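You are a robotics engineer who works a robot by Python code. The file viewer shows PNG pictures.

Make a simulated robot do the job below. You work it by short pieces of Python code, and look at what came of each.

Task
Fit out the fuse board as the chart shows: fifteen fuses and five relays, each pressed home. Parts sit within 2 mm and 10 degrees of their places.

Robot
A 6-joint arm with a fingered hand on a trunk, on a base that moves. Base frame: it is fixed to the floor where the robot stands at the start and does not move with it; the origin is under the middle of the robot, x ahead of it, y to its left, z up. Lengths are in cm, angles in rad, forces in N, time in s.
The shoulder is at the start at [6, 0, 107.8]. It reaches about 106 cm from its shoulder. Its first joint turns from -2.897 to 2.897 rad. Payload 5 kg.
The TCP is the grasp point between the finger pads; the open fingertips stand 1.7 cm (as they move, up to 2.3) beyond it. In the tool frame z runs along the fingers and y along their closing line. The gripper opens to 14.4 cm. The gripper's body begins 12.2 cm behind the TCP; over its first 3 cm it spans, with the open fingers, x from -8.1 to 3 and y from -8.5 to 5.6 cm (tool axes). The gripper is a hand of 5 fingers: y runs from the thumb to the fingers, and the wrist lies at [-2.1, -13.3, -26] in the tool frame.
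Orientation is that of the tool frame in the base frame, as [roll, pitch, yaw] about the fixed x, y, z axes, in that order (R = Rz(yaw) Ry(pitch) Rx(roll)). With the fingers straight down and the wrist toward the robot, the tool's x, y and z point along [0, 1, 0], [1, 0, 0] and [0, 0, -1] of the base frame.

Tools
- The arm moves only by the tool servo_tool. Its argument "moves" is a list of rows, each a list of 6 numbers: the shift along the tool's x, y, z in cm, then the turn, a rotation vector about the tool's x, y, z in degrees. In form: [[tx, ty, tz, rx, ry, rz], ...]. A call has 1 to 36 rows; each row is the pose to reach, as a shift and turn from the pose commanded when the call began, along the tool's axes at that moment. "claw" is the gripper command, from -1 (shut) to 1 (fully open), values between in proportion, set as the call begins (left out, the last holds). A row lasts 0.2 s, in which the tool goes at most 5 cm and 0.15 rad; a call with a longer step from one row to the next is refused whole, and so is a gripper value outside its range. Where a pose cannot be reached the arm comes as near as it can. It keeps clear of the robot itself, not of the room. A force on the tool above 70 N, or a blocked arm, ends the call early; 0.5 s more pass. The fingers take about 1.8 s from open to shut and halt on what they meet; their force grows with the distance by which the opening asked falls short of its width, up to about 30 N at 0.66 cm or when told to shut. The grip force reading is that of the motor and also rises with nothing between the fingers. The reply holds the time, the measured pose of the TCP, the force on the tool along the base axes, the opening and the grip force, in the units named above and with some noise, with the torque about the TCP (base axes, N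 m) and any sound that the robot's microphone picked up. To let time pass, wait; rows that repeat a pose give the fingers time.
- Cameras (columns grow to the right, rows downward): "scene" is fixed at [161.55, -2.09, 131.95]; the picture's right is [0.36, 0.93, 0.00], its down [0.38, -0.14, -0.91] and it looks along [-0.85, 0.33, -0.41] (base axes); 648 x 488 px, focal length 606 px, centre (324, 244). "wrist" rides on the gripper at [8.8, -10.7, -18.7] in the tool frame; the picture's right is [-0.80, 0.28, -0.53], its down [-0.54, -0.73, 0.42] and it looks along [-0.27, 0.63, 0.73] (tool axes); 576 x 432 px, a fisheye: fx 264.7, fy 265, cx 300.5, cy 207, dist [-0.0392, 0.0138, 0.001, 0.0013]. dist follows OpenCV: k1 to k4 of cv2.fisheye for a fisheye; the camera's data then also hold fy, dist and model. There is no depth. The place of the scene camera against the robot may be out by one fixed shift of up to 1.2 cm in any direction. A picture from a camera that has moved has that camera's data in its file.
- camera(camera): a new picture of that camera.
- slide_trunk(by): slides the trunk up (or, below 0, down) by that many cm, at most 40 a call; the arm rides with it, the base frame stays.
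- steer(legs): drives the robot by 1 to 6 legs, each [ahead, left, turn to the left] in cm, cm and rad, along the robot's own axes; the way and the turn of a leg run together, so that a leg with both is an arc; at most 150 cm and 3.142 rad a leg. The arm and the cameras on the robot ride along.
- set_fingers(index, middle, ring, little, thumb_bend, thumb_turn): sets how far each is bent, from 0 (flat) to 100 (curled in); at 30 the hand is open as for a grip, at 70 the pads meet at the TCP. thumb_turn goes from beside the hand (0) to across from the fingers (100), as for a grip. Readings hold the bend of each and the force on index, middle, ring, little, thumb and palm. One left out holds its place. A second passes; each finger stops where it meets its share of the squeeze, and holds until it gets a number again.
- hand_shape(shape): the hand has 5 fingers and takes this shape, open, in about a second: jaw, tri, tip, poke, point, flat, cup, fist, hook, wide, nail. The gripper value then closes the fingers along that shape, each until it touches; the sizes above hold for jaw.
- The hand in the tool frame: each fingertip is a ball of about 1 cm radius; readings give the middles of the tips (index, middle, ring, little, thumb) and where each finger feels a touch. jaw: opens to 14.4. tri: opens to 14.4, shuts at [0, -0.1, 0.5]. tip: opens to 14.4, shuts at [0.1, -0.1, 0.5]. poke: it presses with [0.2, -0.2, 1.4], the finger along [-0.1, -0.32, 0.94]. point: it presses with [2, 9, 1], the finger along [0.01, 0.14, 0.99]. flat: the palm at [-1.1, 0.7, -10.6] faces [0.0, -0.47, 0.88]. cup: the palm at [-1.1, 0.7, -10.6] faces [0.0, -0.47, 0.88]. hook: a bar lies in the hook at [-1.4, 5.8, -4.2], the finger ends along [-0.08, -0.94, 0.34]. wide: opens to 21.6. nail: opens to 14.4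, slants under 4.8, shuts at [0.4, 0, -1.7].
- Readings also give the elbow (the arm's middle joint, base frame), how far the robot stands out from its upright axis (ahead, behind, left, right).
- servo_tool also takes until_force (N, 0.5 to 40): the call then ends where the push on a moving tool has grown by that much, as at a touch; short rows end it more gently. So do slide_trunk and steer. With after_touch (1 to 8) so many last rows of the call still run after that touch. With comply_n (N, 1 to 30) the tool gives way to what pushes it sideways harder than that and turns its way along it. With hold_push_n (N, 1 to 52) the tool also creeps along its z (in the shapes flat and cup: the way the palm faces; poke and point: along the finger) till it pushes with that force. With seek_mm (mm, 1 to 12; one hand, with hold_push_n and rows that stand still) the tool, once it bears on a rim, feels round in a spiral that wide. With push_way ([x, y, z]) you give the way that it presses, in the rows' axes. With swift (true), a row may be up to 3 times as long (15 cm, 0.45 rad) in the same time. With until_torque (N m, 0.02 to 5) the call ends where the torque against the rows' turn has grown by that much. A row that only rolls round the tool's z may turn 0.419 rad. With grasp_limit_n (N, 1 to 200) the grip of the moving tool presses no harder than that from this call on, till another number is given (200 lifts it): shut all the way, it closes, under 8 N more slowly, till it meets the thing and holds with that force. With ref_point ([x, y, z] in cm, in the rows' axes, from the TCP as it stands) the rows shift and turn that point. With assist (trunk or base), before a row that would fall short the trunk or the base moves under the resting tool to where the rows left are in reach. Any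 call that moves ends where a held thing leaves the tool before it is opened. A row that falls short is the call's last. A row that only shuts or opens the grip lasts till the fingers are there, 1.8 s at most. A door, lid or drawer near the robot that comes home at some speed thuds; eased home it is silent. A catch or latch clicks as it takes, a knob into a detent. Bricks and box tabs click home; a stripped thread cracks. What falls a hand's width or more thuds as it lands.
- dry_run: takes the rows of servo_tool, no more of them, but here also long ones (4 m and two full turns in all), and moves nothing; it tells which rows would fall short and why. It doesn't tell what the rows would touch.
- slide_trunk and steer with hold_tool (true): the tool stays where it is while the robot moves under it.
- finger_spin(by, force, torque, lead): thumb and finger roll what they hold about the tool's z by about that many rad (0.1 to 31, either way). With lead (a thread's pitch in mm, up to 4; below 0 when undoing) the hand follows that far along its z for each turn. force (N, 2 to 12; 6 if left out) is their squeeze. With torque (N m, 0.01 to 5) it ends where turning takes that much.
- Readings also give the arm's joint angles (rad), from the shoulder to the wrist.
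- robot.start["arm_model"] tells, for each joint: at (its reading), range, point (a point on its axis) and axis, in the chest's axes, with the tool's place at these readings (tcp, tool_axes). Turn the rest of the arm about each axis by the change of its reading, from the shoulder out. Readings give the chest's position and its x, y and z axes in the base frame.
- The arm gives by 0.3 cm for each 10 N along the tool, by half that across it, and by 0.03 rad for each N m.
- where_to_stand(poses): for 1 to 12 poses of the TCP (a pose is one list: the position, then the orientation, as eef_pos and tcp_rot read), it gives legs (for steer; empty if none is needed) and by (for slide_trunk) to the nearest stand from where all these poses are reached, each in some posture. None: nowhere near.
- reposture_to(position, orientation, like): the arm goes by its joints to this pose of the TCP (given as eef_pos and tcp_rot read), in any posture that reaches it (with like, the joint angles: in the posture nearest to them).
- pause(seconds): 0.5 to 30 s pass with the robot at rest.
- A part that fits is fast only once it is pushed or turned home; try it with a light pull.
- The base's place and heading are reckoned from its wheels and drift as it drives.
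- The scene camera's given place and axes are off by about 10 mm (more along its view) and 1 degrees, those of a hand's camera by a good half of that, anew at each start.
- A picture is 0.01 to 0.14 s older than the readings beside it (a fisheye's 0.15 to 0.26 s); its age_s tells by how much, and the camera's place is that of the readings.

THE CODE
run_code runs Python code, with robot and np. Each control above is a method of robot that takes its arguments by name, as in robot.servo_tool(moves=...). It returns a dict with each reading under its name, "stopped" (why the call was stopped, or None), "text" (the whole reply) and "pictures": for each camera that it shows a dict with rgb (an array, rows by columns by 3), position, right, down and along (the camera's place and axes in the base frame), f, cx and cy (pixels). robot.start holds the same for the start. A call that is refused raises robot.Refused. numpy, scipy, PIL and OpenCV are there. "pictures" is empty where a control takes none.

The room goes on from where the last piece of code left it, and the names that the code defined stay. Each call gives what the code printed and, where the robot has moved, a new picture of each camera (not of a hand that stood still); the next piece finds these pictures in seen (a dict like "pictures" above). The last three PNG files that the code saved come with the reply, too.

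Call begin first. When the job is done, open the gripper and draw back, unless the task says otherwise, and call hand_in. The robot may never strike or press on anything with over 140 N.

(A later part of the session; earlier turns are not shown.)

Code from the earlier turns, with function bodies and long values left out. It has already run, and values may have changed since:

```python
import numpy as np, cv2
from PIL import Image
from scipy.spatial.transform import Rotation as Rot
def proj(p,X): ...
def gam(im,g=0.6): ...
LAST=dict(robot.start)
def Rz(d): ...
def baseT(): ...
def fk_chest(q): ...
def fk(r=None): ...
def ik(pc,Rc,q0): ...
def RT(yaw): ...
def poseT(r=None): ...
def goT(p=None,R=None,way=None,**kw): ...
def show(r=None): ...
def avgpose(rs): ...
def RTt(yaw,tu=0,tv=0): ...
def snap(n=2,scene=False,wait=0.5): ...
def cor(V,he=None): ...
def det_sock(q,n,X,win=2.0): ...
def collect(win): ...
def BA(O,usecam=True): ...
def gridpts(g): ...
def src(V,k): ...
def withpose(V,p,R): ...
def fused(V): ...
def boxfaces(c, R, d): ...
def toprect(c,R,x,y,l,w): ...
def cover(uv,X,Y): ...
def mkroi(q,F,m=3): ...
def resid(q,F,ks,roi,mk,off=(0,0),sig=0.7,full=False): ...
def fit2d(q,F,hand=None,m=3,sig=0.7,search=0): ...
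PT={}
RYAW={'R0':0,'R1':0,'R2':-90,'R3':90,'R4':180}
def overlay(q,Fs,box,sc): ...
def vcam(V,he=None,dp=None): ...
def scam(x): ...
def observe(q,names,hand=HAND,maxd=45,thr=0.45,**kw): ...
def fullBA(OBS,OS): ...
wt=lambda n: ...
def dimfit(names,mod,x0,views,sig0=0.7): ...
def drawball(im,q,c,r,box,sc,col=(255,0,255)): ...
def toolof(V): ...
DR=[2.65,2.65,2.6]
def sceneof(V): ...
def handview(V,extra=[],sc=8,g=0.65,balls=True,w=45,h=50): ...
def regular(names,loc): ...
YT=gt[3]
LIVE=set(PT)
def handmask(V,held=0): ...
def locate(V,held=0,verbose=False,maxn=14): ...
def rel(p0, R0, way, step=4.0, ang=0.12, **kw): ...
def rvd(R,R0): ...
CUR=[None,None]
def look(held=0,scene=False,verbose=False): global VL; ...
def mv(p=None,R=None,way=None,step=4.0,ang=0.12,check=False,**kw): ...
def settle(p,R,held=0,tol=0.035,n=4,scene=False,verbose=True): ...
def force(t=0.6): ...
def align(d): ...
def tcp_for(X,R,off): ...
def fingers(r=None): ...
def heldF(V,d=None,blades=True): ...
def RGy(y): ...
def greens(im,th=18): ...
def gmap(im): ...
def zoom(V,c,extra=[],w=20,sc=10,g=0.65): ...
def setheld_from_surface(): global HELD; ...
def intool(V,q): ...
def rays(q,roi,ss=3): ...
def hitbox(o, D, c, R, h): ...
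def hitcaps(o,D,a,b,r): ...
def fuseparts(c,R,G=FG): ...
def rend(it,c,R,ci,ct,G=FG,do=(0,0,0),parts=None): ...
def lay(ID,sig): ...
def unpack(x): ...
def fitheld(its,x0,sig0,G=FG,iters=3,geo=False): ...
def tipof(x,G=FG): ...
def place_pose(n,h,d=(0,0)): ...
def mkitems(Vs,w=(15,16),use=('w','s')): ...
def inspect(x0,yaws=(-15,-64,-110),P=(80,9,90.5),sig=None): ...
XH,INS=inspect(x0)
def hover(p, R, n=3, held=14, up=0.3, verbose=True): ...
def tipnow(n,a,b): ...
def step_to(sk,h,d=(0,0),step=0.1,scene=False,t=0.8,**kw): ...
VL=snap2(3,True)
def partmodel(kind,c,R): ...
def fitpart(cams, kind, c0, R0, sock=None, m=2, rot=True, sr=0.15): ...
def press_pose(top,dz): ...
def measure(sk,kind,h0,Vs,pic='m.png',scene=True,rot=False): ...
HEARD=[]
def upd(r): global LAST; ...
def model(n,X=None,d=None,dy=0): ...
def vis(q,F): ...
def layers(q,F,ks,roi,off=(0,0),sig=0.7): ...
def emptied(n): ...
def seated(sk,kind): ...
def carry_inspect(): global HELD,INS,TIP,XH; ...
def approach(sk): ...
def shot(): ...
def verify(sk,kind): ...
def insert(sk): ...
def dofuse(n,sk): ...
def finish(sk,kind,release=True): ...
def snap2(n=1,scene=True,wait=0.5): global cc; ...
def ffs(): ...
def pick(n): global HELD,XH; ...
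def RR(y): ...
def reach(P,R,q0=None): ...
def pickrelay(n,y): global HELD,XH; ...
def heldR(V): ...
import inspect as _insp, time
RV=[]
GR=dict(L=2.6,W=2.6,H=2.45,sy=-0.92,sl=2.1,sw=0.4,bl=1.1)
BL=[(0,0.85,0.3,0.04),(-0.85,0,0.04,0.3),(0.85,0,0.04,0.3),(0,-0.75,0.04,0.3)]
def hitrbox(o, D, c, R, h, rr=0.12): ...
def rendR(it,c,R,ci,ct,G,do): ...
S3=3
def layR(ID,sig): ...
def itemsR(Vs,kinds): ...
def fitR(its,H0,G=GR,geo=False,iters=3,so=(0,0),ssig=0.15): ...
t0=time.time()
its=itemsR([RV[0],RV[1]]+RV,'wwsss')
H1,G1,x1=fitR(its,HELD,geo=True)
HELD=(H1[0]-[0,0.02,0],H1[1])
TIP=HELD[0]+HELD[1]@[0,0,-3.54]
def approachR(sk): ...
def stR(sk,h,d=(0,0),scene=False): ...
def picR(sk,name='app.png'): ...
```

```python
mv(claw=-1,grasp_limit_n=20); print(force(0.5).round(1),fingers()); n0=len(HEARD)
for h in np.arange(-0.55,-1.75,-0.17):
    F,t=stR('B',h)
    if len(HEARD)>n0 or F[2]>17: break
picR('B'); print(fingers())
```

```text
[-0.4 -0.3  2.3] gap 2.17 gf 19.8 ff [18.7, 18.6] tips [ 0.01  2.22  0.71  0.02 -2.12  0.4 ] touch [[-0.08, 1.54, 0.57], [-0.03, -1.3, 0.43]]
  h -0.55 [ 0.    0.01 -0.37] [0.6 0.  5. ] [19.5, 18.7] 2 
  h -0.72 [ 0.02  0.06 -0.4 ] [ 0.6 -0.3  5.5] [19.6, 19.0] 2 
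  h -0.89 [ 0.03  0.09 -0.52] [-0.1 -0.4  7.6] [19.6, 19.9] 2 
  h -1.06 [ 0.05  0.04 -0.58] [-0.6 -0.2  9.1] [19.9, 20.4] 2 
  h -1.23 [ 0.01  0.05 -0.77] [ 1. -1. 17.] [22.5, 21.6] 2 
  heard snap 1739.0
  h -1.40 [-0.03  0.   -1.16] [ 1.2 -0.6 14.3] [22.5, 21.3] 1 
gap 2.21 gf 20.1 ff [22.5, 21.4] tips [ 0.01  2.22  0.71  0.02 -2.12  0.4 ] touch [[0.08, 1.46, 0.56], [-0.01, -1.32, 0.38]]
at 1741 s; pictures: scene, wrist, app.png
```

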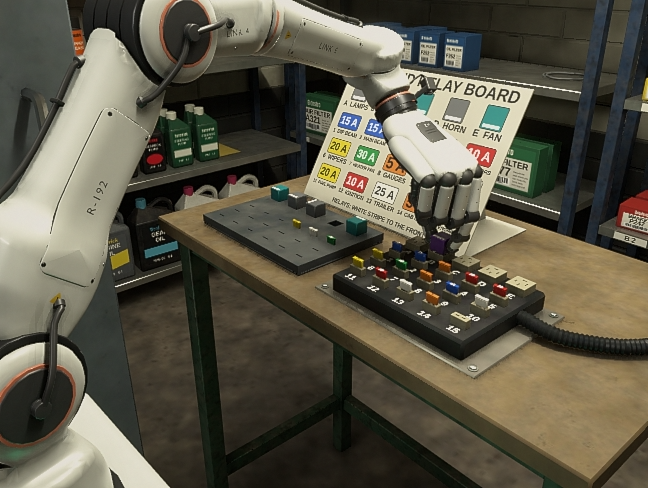

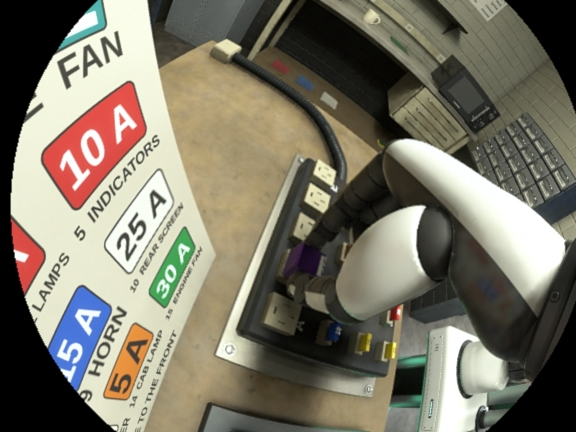

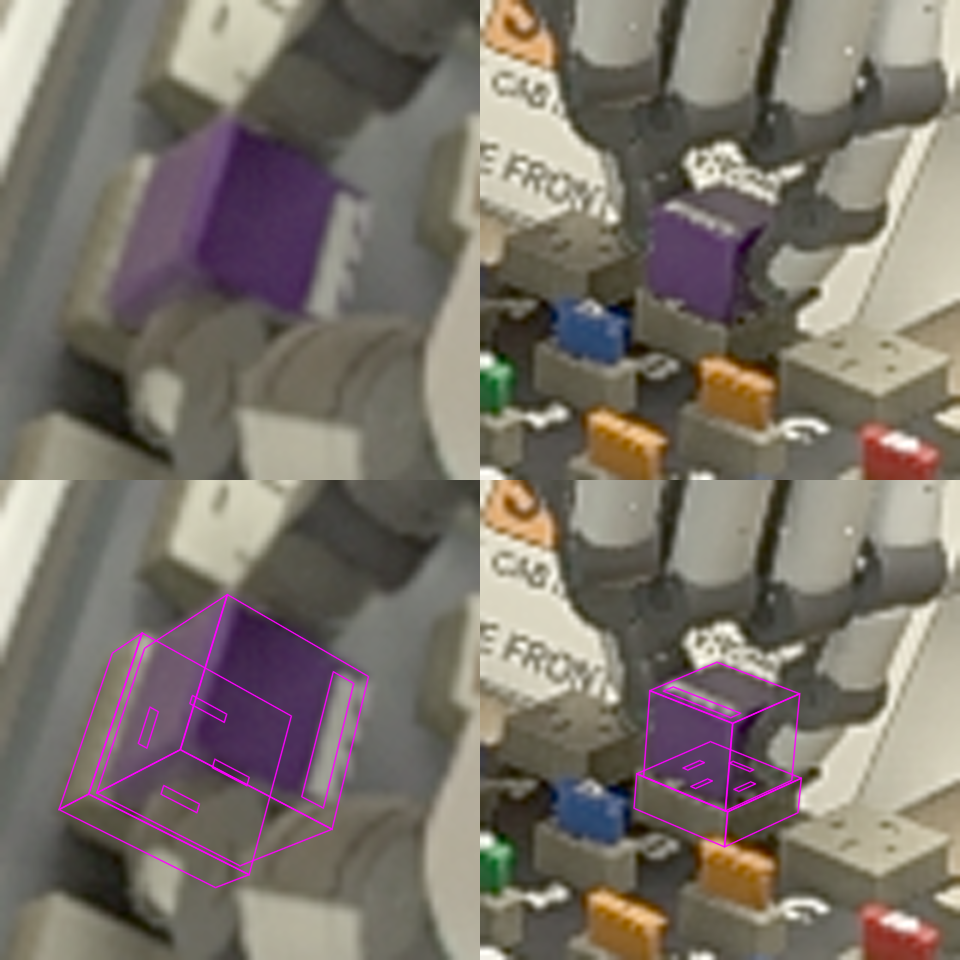

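```python
def finishR(sk):
    p,R=CUR; mv(p+[0,0,0.3],R); print(' eased',force(0.5).round(1)); mv(claw=-0.47); print(fingers()); assert max(ffs())<1
    a,b=look(30); r=mv(a+[0,0,3.6],step=0.5,until_force=5); assert not r['stopped']
    top=PT[sk]+[0,0,2.47]; R=CUR[1]; pp=lambda dz: top+[0,0,dz]-R@np.array([0.05,-0.05,1.75])
    mv(pp(1.3),R,step=0.5); mv(claw=-1,grasp_limit_n=8); look(30); mv(pp(1.0),R); log=[]
    for dz in(0.4,0.15,-0.1,-0.3,-0.5,-0.65,-0.8,-0.95,-1.1,-1.25):
        r=mv(pp(dz),R,step=0.25); F=force(0.5); log.append((dz,round(float(poseT()[0][2]-pp(0)[2]),2),round(float(F[2]),1)))
        if F[2]>23: break
    print(' press',log,F.round(1),fingers()); mv(pp(2.5),R,step=0.6); mv(claw=-0.84,grasp_limit_n=3); CUR[0],CUR[1]=poseT()
def verifyR(sk,kind):
    Vs=[]; X=PT[sk]
    for P,y in((X+[8,-1,0],-20),(X+[5,-6,0],15)):
        P[2]=98.5; mv(way=[(CUR[0]*[1,1,0]+[0,0,98.5],CUR[1]),(P,RGy(y))],check=True); V=snap2(1,True); CUR[0],CUR[1]=locate(V); Vs.append(V)
    c,R=measure(sk,kind,2.47,Vs,pic='m_%s.png'%sk,scene=False,rot=True); seated(sk,kind); PT['f_'+sk]=PT[sk]+[0,0,2.47]; return c
finishR('B'); c=verifyR('B','R3')
```

```text
eased [1.1 0.  7.9]
gap 3.87 gf 0.0 ff [0.0, 0.1] tips [ 0.05  2.99  0.66  0.06 -3.05  0.37] touch None
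 press [(0.4, 0.33, -0.0), (0.15, 0.08, -0.2), (-0.1, 0.02, 2.2), (-0.3, 0.01, 6.5), (-0.5, -0.01, 10.0), (-0.65, -0.02, 14.0), (-0.8, -0.02, 26.4)] [-3.2 -2.3 26.4] gap 0.00 gf 8.1 ff [0.1, 27.0] tips [ 0.26  0.65  0.61 -0.04 -0.89  0.29] touch [None, [0.34, -1.02, 1.17]]
B top [-0.01  -0.015  2.497] rot [-1.8 -1.2 -1.3]
at 1766 s; pictures: scene, wrist, m_B.png
```

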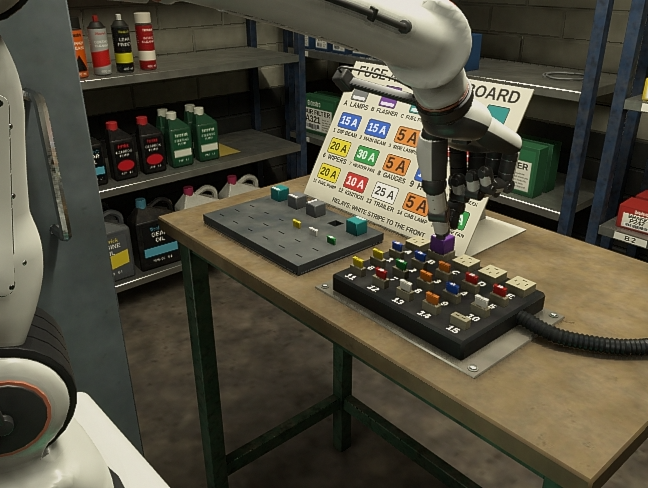

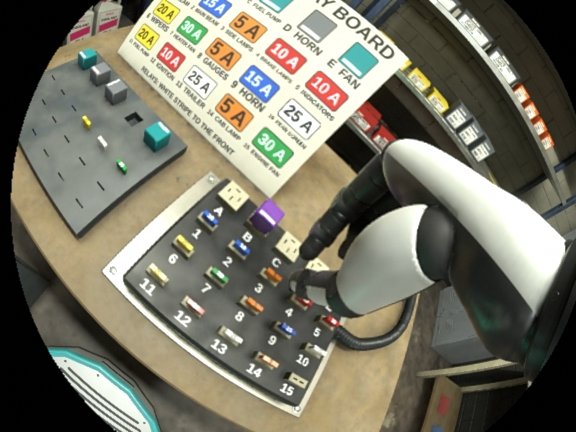

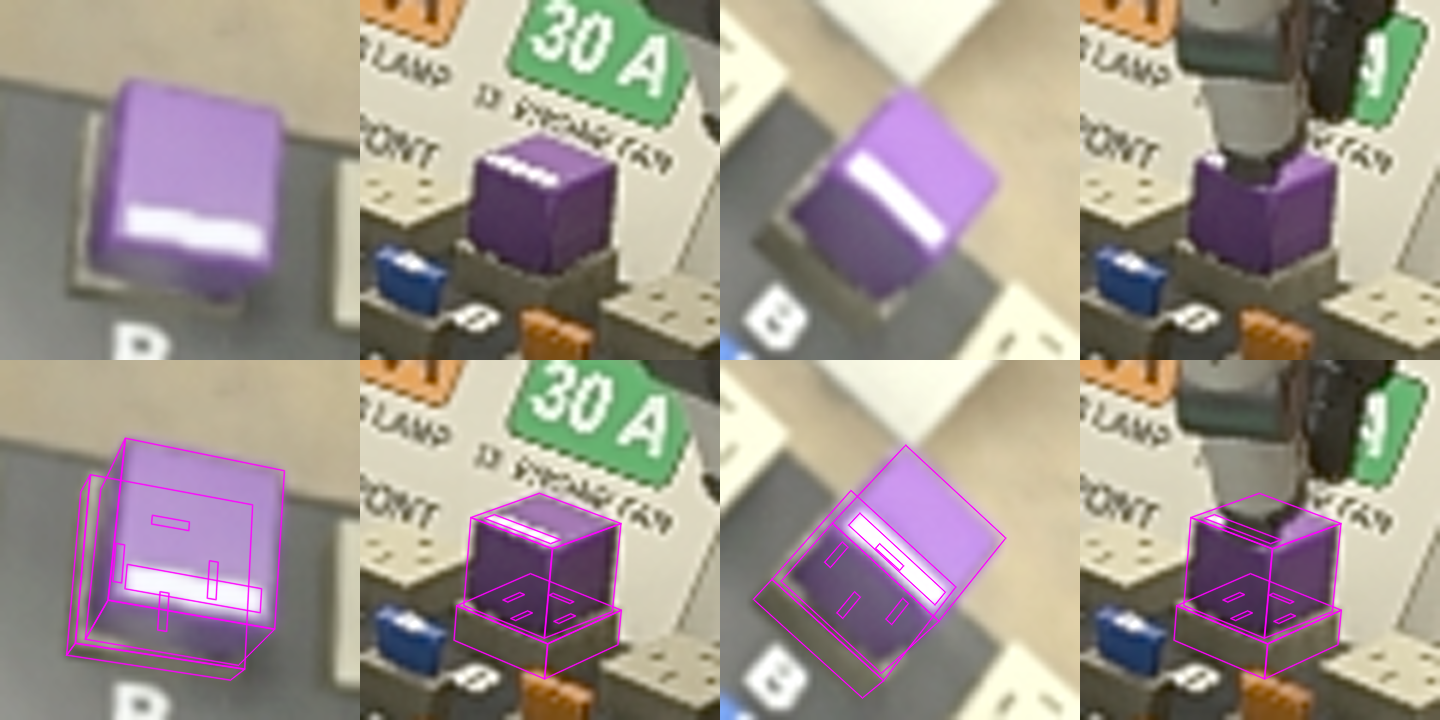

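```python
def pickrelay(n,y):
    global HELD,XH
    X=PT[n]; R=RR(y); g=tcp_for(X,R,[0.05,0.08,-0.4])
    z=max(CUR[0][2],98); mv(way=[(CUR[0]*[1,1,0]+[0,0,z],CUR[1]),([g[0],17,98],R),(g*[1,1,0]+[0,0,96],R)],check=True,claw=-0.47,grasp_limit_n=3); force(0.5); print(fingers())
    look(); LIVE.discard(n); mv(g+[0,0,3.2],R,step=1); hover(g+[0,0,2.8],R,2,held=30)
    r=mv(g+[0,0,0.3],R,step=0.5,until_force=4); assert not r['stopped'],r['stopped']
    grabrelay(n,g,R)
def grabrelay(n,g,R):
    global HELD
    X=PT[n]
    for i in range(5):
        mv(way=[(g+[0,0,0.3],R),(g,R)],step=0.3); F=force(0.6); keep=list(CUR); a,b=look(30,True); e=b.T@(a-g); CUR[0],CUR[1]=keep
        if np.abs(e[:2]).max()<0.07: break
        CUR[0]=CUR[0]+0.6*(a-g)
    print(n,'at relay',i,e.round(2),F.round(1),fingers(),len(VL['O']))
    ims=[np.hstack([zoom(VL,X-[0,0,1],w=36,sc=4),zoom(VL,X-[0,0,1],[model(n)],w=36,sc=4)])]
    HELD=(b.T@(X-a), b.T@Rz(YT+RYAW[n])); p0=CUR[0].copy()
    mv(claw=-1,grasp_limit_n=4); force(0.5); print(' shut',fingers()); mv(claw=-1,grasp_limit_n=10); print(' firm',force(0.5),fingers()); assert min(ffs())>4
    HELD[0][1]=0.12
    for dz in(0.5,1.2,2.5): r=mv(p0+[0,0,dz],R,step=0.4); print(' lift',force(0.5).round(1),ffs(),r['stopped'])
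    assert min(ffs())>4
    look(30,True); ims.append(np.hstack([zoom(VL,CUR[0]-[0,0,1],w=36,sc=4),zoom(VL,CUR[0]-[0,0,1],[heldR(VL)],w=36,sc=4)])); Image.fromarray(np.vstack(ims)).save('pick.png')
pickrelay('R4',90); print(HELD)
```

```text
gap 3.55 gf 0.1 ff [0.0, 0.0] tips [-0.01  2.81  0.58  0.   -3.02  0.5 ] touch None
hover bias [-0.017 -0.007  0.043] [0.039 0.017 0.02 ] [0.25 0.26 0.07] 14 0.2
R4 at relay 0 [-0.02  0.04  0.04] [0.1 0.2 0.3] gap 3.55 gf 0.0 ff [0.1, 0.1] tips [-0.01  2.81  0.58  0.   -3.02  0.5 ] touch None 14
 shut gap 2.29 gf 3.9 ff [4.8, 4.9] tips [ 0.04  2.21  0.65  0.02 -2.27  0.55] touch [[0.03, 1.43, 0.52], [0.01, -1.24, 0.54]]
 firm [-0.271 -0.261 -0.21 ] gap 2.31 gf 10.4 ff [9.9, 10.0] tips [ 0.04  2.21  0.65  0.01 -2.23  0.41] touch [[0.08, 1.4, 0.47], [0.05, -1.42, 0.41]]
 lift [ 0.  -0.4 -0.5] [10.0, 10.0] None
 lift [ 0.5  0.1 -0.5] [10.0, 10.0] None
 lift [0.2 0.1 0.4] [10.0, 10.0] None
(array([ 0.069,  0.12 , -0.442]), array([[ 0.013,  1.   ,  0.004],
       [ 1.   , -0.013,  0.026],
       [ 0.026,  0.004, -1.   ]]))
at 1787 s; pictures: scene, wrist, pick.png
```

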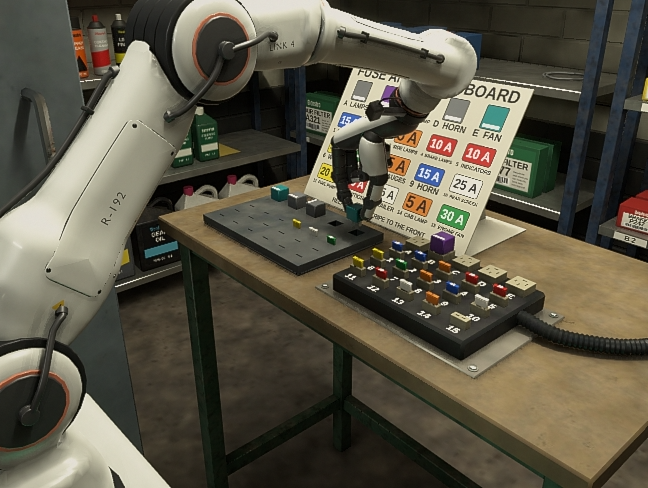

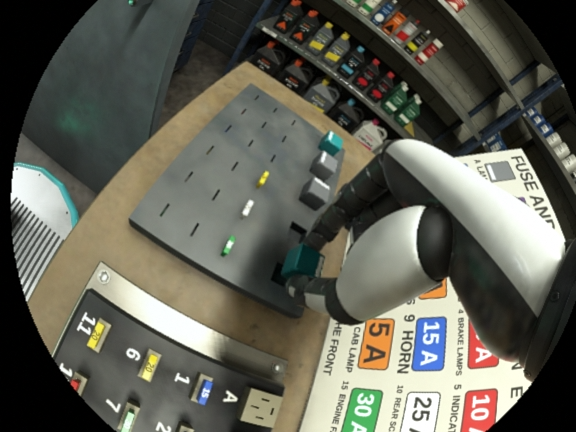

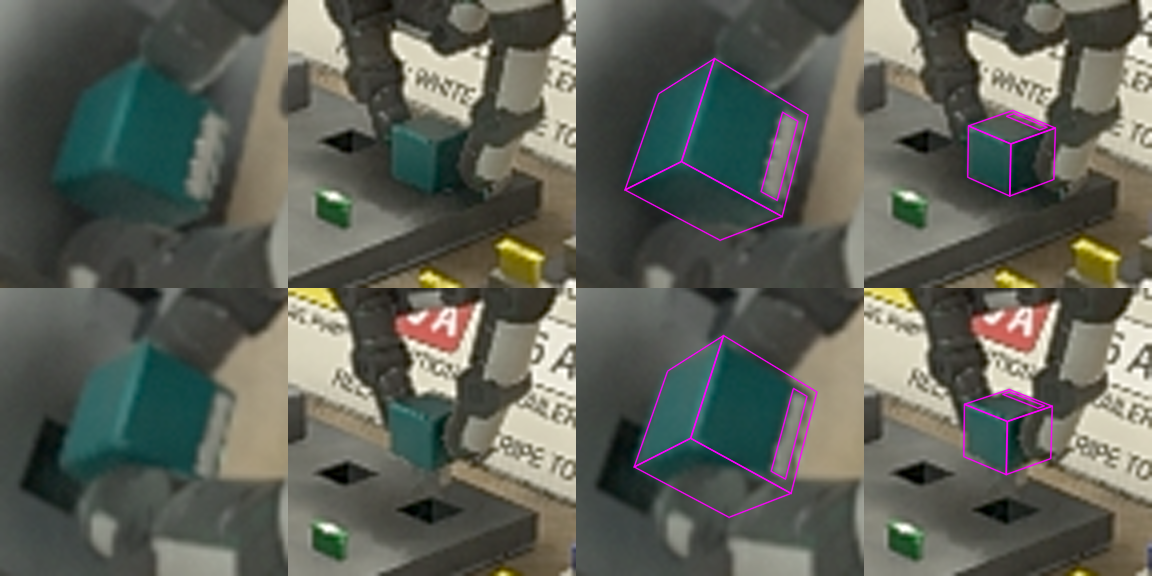

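```python
def carryR(y0):
    global HELD,TIP,RV
    r=mv(way=[(CUR[0]*[1,1,0]+[0,0,96.5],CUR[1]),([CUR[0][0]+3,17,98],CUR[1]),([48,14,98.5],RR(y0/2)),([72,12,98],RR(-10)),([80,9,96],RR(-15))],step=2.5,check=True); print(' carried',r['stopped'],fingers()); assert min(ffs())>4
    look(30); RV=[]
    for y in(-15,-64,-100):
        mv([80,9,93],RR(y),check=True); V=snap2(2,True); CUR[0],CUR[1]=locate(V,30); RV.append(V)
    its=itemsR([RV[1]]+RV,'wsss'); H,_,x=fitR(its,HELD,iters=2,so=(0.01,-0.03),ssig=0.05)
    assert np.abs(H[0]-HELD[0]).max()<0.2 and np.abs(np.degrees(x[3:6]/2)).max()<4,'odd hold'
    HELD=(H[0]-[0,0.02,0],H[1]); TIP=HELD[0]+HELD[1]@[0,0,-3.54]; print(' TIP',TIP)
carryR(90); approachR('E')
```

```text
carried None gap 2.31 gf 10.3 ff [9.9, 9.9] tips [ 0.04  2.21  0.65  0.01 -2.23  0.41] touch [[0.19, 1.41, 0.47], [0.05, -1.25, 0.4]]
relay top [ 0.126  0.092 -0.414] turn [-0.2  -0.45 -0.23] tips [ 0.06  2.14  0.6  -0.02 -2.18  0.33] scene ofs [0.03 0.02] [ 0.    0.   -0.04 -0.01  0.01  0.01  0.03  0.02] 
 TIP [ 0.082 -0.008  3.125]
n 7 rms 0.25 dp [-0.031  0.049 -0.085] [-0.012  0.    -0.059]
[-0.049  0.005 -0.115] gap 2.30 gf 10.4 ff [9.5, 9.4] tips [ 0.04  2.21  0.65  0.11 -2.24  0.37] touch [[0.05, 1.33, 0.48], [0.14, -1.32, 0.38]]
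hover bias [0.055 0.058 0.065] [0.032 0.029 0.017] [ 0.15 -0.14  0.14] 3 0.2
at 1812 s; pictures: scene, wrist, held.png, app.png
```

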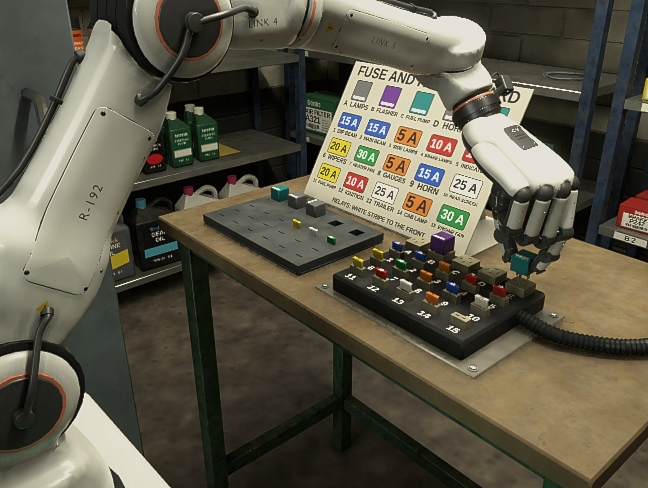

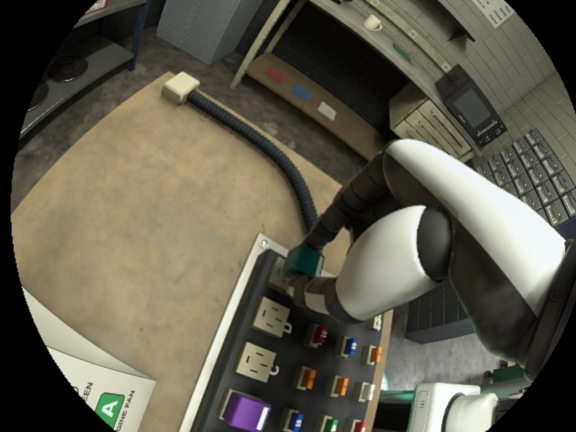

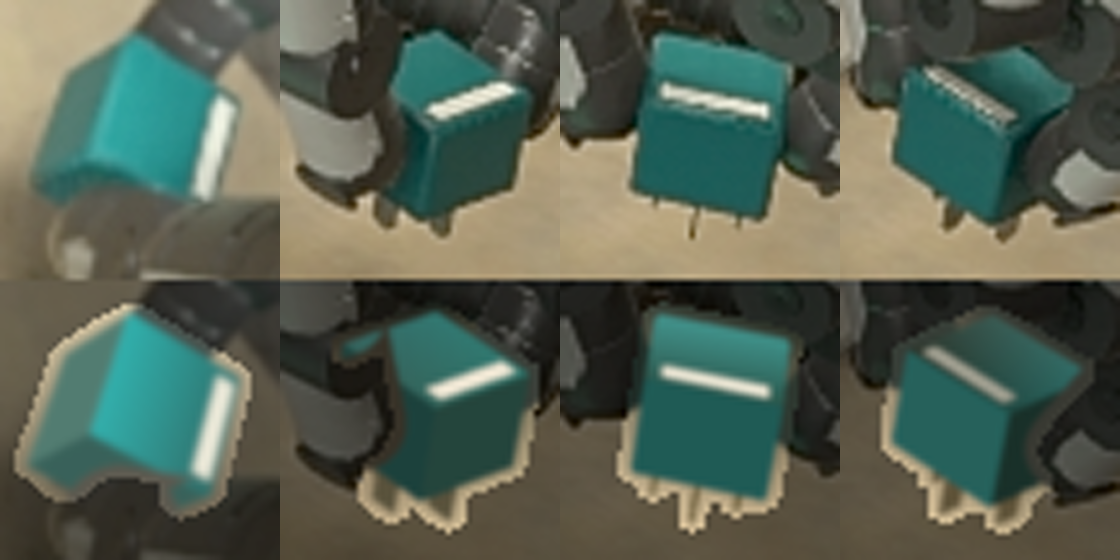

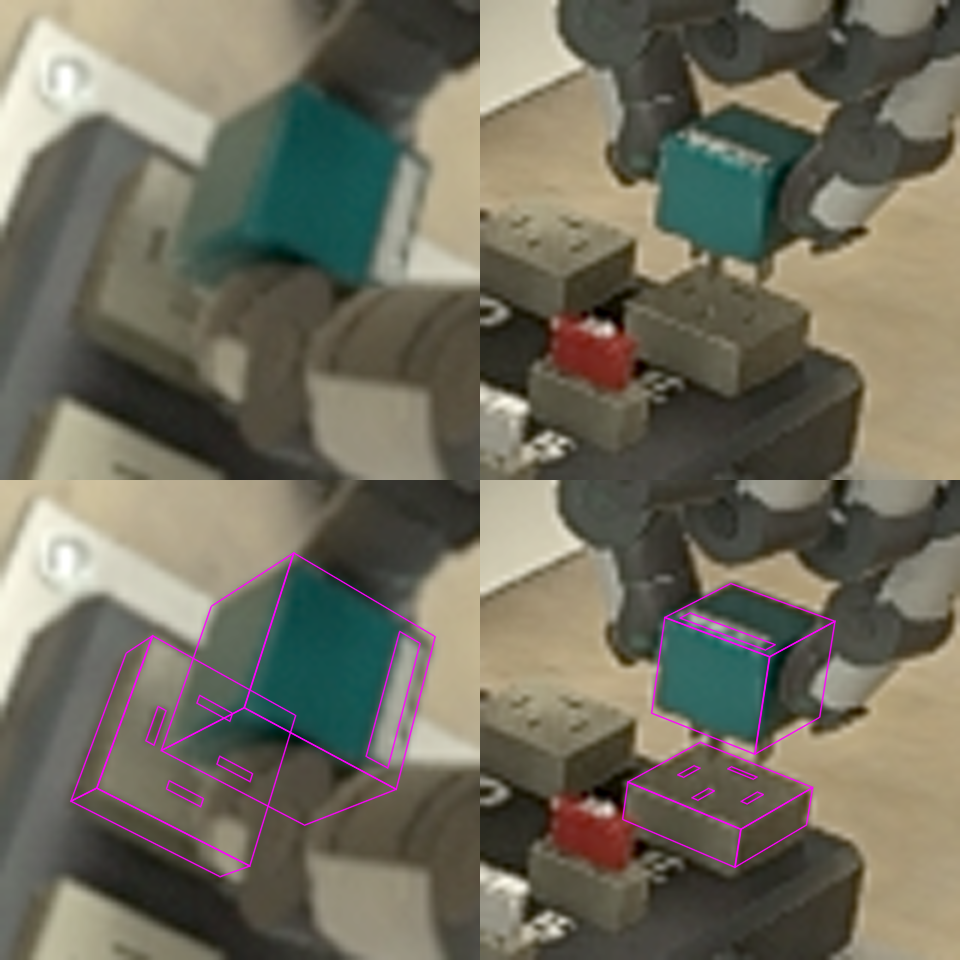

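```python
def insertR(sk):
    n0=len(HEARD)
    for h in(0.35,0.2,0.06,-0.08,-0.22,-0.36,-0.5):
        F,t=stR(sk,h)
        if F[2]>2.5: break
    if t[2]>-0.12: picR(sk); raise Exception('early contact')
    mv(claw=-1,grasp_limit_n=20); force(0.5)
    for h in np.arange(h-0.19,-1.75,-0.17):
        F,t=stR(sk,h)
        if len(HEARD)>n0 or F[2]>22 or (F[2]>11 and t[2]>-0.45): break
    if len(HEARD)==n0: picR(sk); raise Exception('no snap')
insertR('E'); finishR('E'); c=verifyR('E','R4')
```

```text
h 0.35 [-0.01 -0.05  0.29] [-0.1  0.2 -0.2] [9.6, 9.6] 3 
  h 0.20 [0.03 0.04 0.28] [-0.  -0.1 -0.6] [9.5, 9.6] 4 
  h 0.06 [ 0.02 -0.01  0.07] [-0.2 -0.2 -0. ] [9.9, 9.9] 3 
  h -0.08 [ 0.   -0.02 -0.1 ] [ 0.3  0.  -0. ] [9.6, 9.6] 3 
  h -0.22 [-0.01  0.07 -0.21] [ 1.3 -0.6  1. ] [10.3, 9.1] 4 
  h -0.36 [ 0.06  0.08 -0.25] [ 0.4 -0.1  1.7] [9.8, 9.9] 3 
  h -0.50 [ 0.04  0.02 -0.36] [ 0.2 -0.6  3.5] [10.2, 10.0] 3 
  h -0.69 [ 0.04  0.12 -0.4 ] [ 0.1 -0.2  5.2] [19.7, 19.8] 3 
  h -0.86 [ 0.04  0.07 -0.49] [-0.2 -0.6  6.8] [20.1, 20.0] 4 
  h -1.03 [ 0.04  0.06 -0.61] [ 0.1 -0.4  7.7] [20.1, 20.2] 3 
  h -1.20 [ 0.04  0.1  -0.86] [-0.3 -0.9 17.7] [21.9, 22.3] 2 
  h -1.37 [ 0.05  0.08 -0.92] [-0.9 -1.2 18.4] [22.0, 22.5] 3 
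  heard snap 1834.0
  h -1.54 [ 0.04  0.09 -1.23] [-0.3 -1.6 14.8] [21.9, 22.1] 2 
 eased [ 0.1 -0.7 11.9]
gap 3.85 gf 0.0 ff [0.0, 0.0] tips [-0.04  2.93  0.64  0.06 -2.96  0.44] touch None
 press [(0.4, 0.43, 0.0), (0.15, 0.12, -0.3), (-0.1, -0.01, 2.0), (-0.3, -0.02, 6.4), (-0.5, -0.03, 9.5), (-0.65, -0.03, 10.7), (-0.8, 0.01, 24.7)] [-4.6 -2.5 24.7] gap 0.02 gf 7.8 ff [0.0, 30.6] tips [ 0.16  0.69  0.58 -0.06 -0.91  0.4 ] touch [None, [0.26, -1.09, 1.41]]
E top [-0.002  0.022  2.425] rot [-2.5 -1.8  0.4]
at 1862 s; pictures: scene, wrist, m_E.png
```

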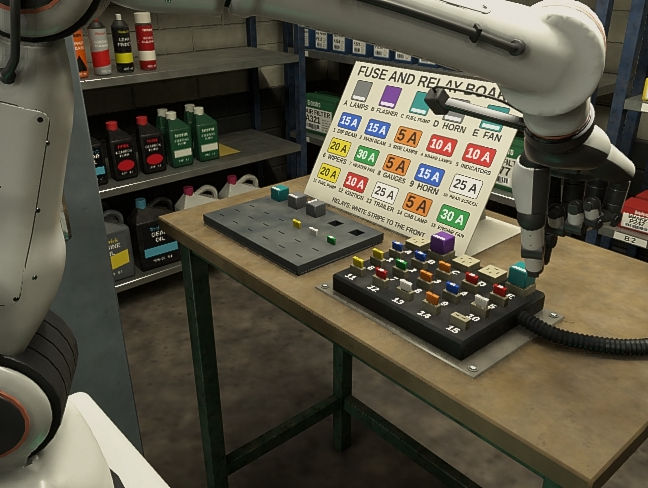

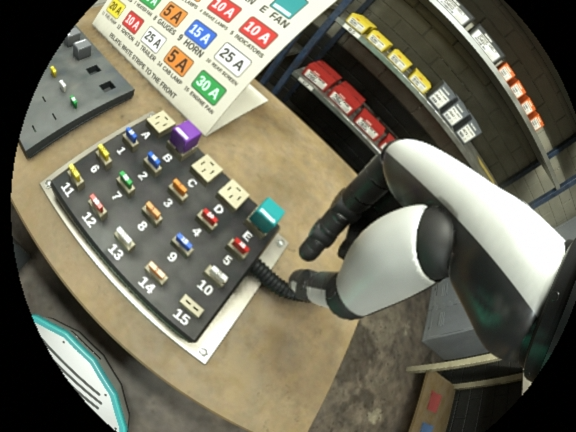

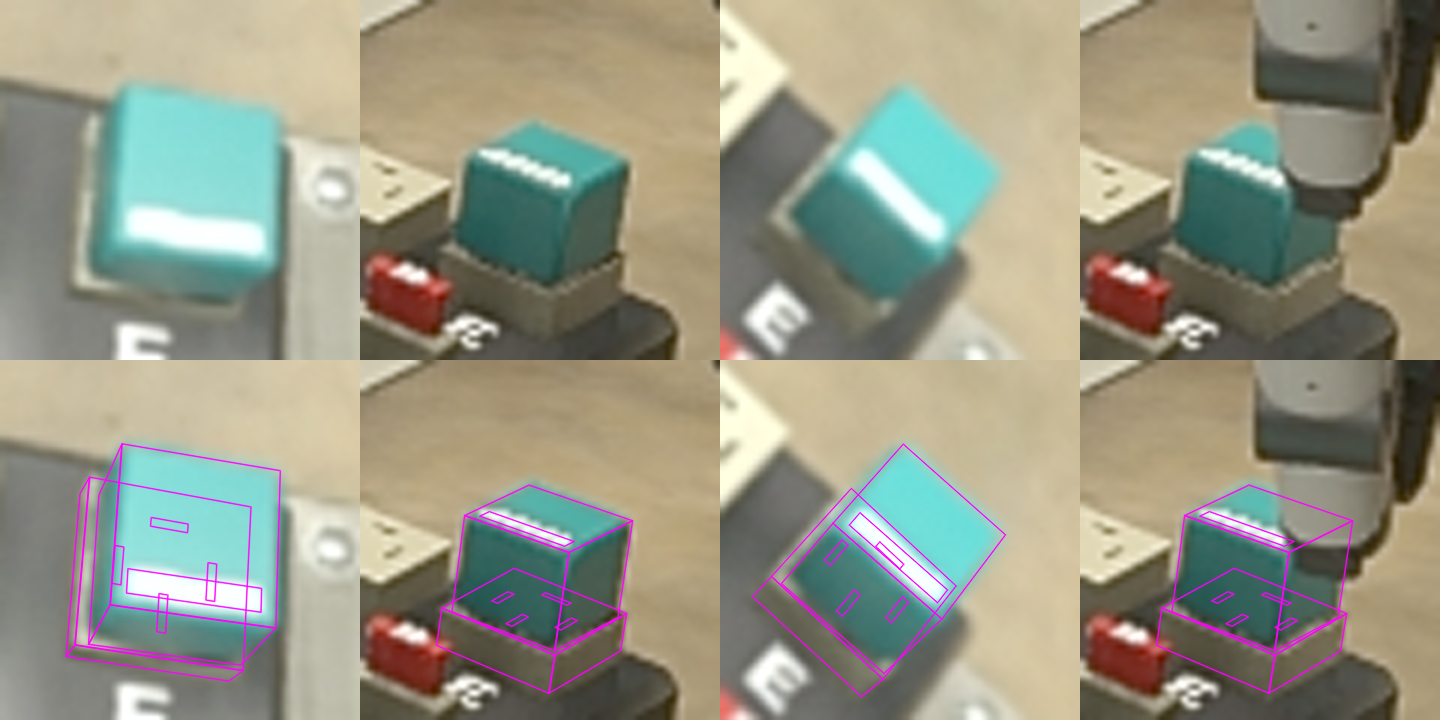

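```python
pickrelay('R1',0); print(HELD); print(np.array(LAST['fingertips']))
```

```text
gap 3.74 gf 0.0 ff [0.0, 0.1] tips [ 0.    2.86  0.59  0.01 -2.96  0.3 ] touch None
hover bias [0.059 0.101 0.003] [0.019 0.014 0.027] [ 0.06 -0.06  0.01] 14 0.14
R1 at relay 0 [-0.02 -0.04  0.07] [ 0.4 -0.1  0.1] gap 3.74 gf 0.0 ff [0.0, 0.1] tips [ 0.    2.86  0.59  0.01 -2.96  0.3 ] touch None 14
 shut gap 2.45 gf 3.7 ff [3.8, 3.9] tips [ 0.03  2.22  0.61 -0.01 -2.43  0.48] touch [[0.04, 1.4, 0.68], [0.02, -1.39, 0.32]]
 firm [-0.24   0.017  0.27 ] gap 2.20 gf 10.3 ff [9.0, 9.2] tips [ 0.14  2.09  0.59  0.07 -2.3   0.4 ] touch [[0.06, 1.42, 0.65], [0.0, -1.47, 0.44]]
 lift [ 0.2  0.8 -0. ] [9.2, 9.0] None
 lift [-0.4  0.4 -0.4] [9.2, 9.2] None
 lift [-0.1 -0.1 -0. ] [9.0, 8.9] None
(array([ 0.071,  0.12 , -0.466]), array([[-1.   ,  0.014, -0.   ],
       [ 0.014,  0.999,  0.03 ],
       [ 0.001,  0.03 , -1.   ]]))
[[ 0.14  2.09  0.59]
 [-1.2  -0.32 -8.3 ]
 [-3.62 -0.56 -9.32]
 [-5.35 -0.78 -9.99]
 [ 0.08 -2.35  0.38]]
at 1885 s; pictures: scene, wrist, pick.png
```

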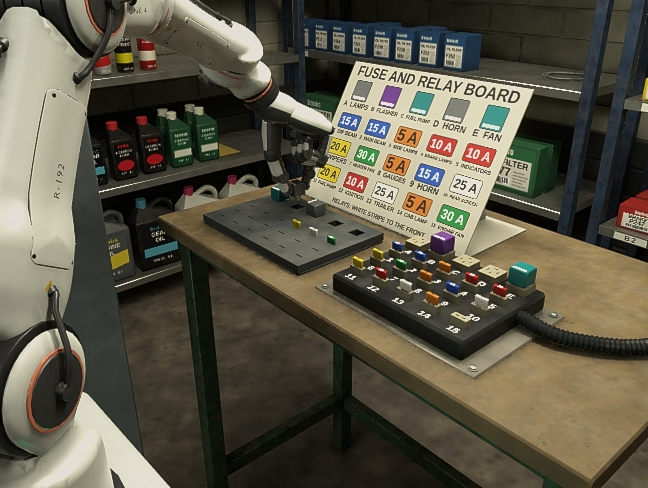

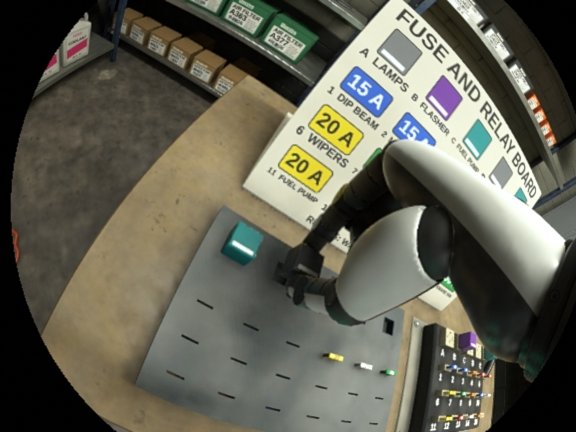

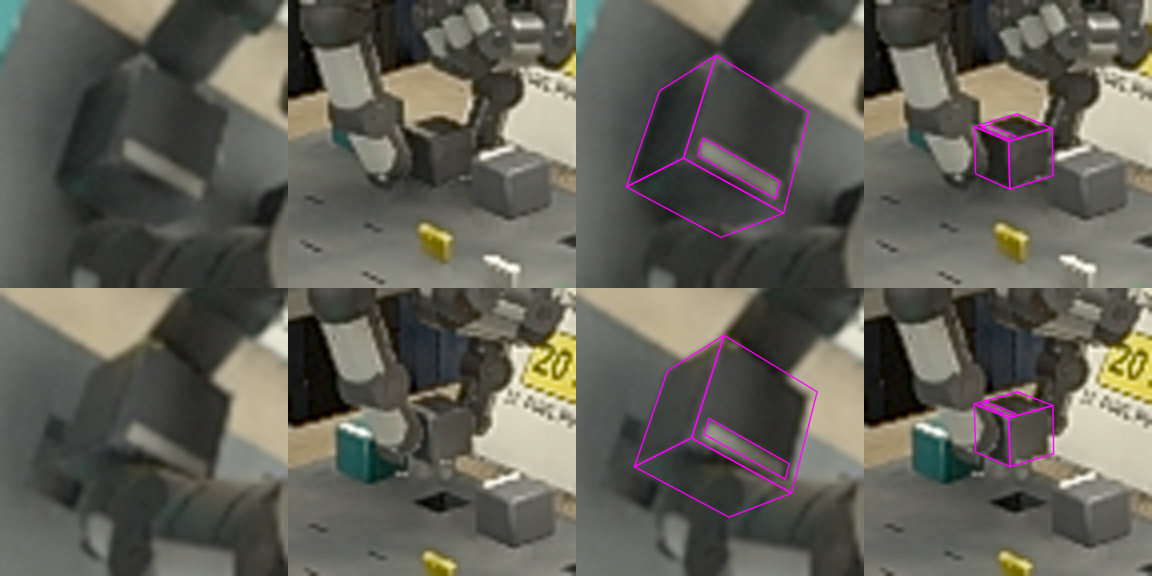

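```python
HELD[0][1]=0.0; carryR(0); approachR('D')
```

```text
carried None gap 2.36 gf 10.1 ff [9.3, 9.1] tips [ 0.14  2.09  0.59 -0.02 -2.26  0.28] touch [[0.16, 1.32, 0.72], [-0.03, -1.38, 0.42]]
relay top [ 0.16   0.106 -0.461] turn [ 1.25 -0.43  0.16] tips [ 0.05  2.14  0.69  0.18 -2.12  0.35] scene ofs [0.04 0.05] [ 0.01  0.03 -0.05 -0.02  0.    0.02  0.06  0.03] 
 TIP [ 0.135 -0.096  3.074]
n 14 rms 0.21 dp [-0.02   0.032  0.042] [-0.003  0.01   0.024]
[-0.042  0.032 -0.098] gap 2.43 gf 10.2 ff [9.3, 9.3] tips [-0.01  2.13  0.63 -0.02 -2.29  0.41] touch [[-0.09, 1.44, 0.49], [-0.05, -1.42, 0.42]]
hover bias [ 0.1   -0.005  0.083] [0.027 0.023 0.016] [ 0.14 -0.11  0.14] 14 0.23
at 1913 s; pictures: scene, wrist, held.png, app.png
```

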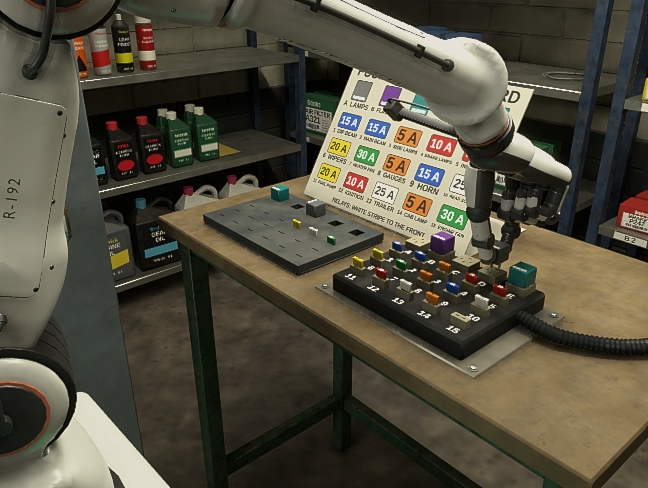

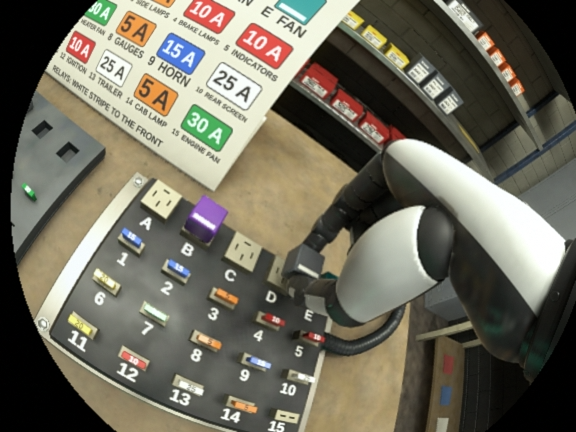

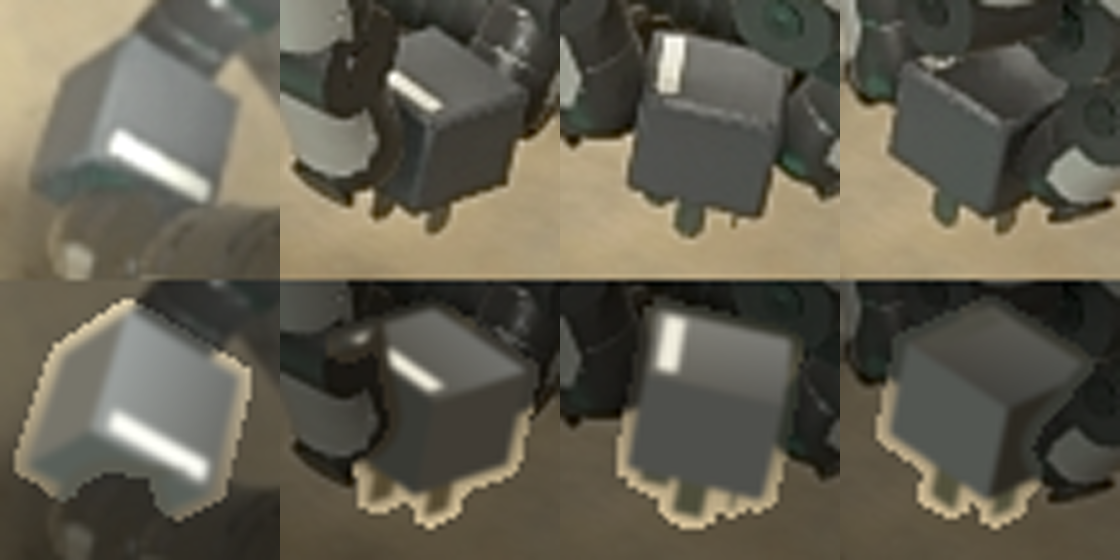

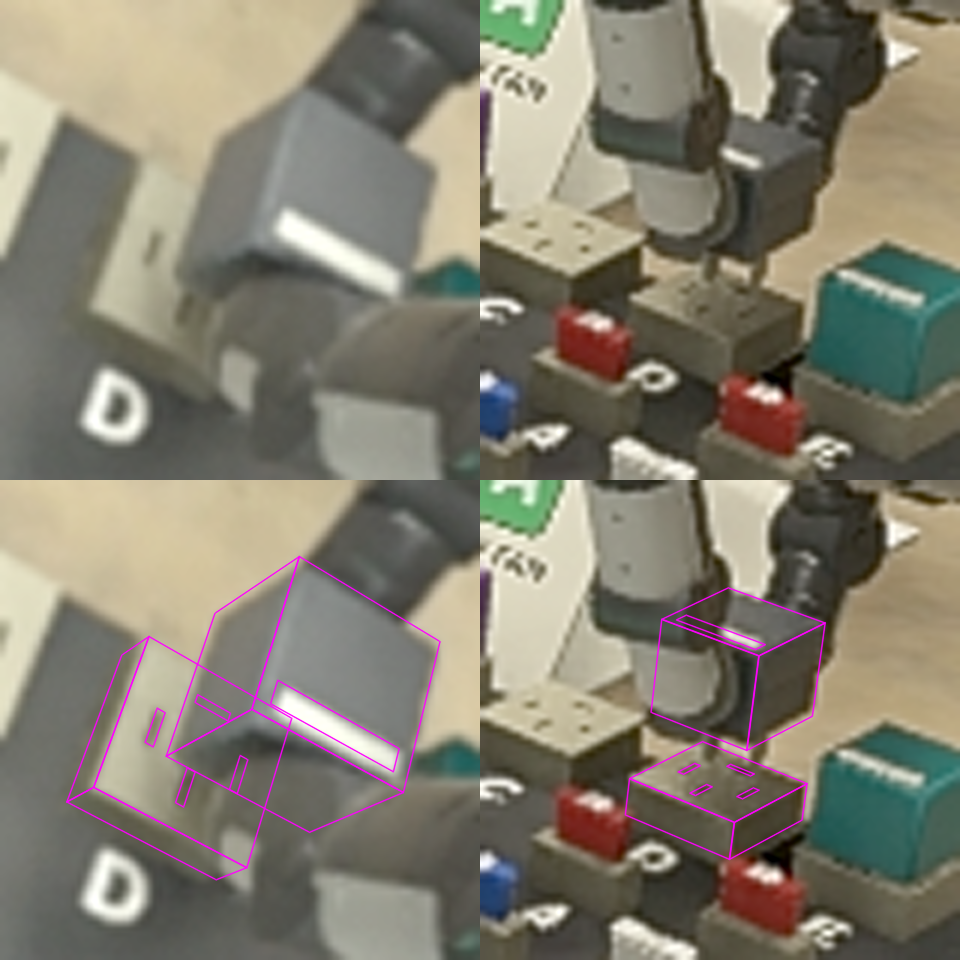

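```python
insertR('D'); finishR('D'); c=verifyR('D','R1')
```

```text
h 0.35 [0.04 0.01 0.29] [ 0.1  0.1 -0.7] [9.2, 9.2] 14 
  h 0.20 [ 0.04 -0.03  0.21] [-0.3  0.3 -0.5] [8.8, 8.7] 14 
  h 0.06 [-0.   -0.06  0.06] [ 0.1  0.1 -0.3] [8.8, 8.8] 14 
  h -0.08 [-0.01  0.   -0.08] [-0.   0.1 -0.5] [8.8, 8.8] 14 
  h -0.22 [-0.01 -0.03 -0.22] [0.6 1.1 0.9] [10.5, 9.2] 14 
  h -0.36 [-0.   -0.04 -0.26] [0.3 1.6 1.8] [10.7, 9.1] 14 
  h -0.50 [ 0.01 -0.05 -0.33] [0.5 1.1 3.4] [11.1, 9.3] 14 
  h -0.69 [-0.01 -0.03 -0.44] [ 0.1 -0.7  5.4] [18.8, 19.3] 14 
  h -0.86 [ 0.   -0.06 -0.54] [0.2 0.4 6.5] [19.5, 18.7] 14 
  h -1.03 [-0.01 -0.05 -0.61] [0.7 0.5 9. ] [19.8, 19.0] 14 
  h -1.20 [-0.04 -0.   -0.82] [ 0.3 -2.6 17.3] [19.5, 21.4] 14 
  heard snap 1935.2
  h -1.37 [-0.05  0.   -1.17] [ 0.9 -2.  13.6] [19.5, 20.8] 14 
 eased [-0.4 -0.2  7.9]
gap 3.85 gf 0.0 ff [0.1, 0.0] tips [-0.02  2.98  0.67 -0.03 -3.05  0.41] touch None
 press [(0.4, 0.37, 0.0), (0.15, 0.24, -0.1), (-0.1, -0.02, 2.3), (-0.3, -0.03, 7.3), (-0.5, -0.04, 10.8), (-0.65, -0.05, 12.5), (-0.8, -0.07, 24.6)] [-2.2 -4.  24.6] gap 0.00 gf 8.0 ff [0.0, 30.9] tips [ 0.38  0.58  0.58  0.03 -1.04  0.44] touch [None, [0.42, -1.08, 1.35]]
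D top [-0.036 -0.047  2.572] rot [ 7.2 -2.7  0.7]
at 1960 s; pictures: scene, wrist, m_D.png
```

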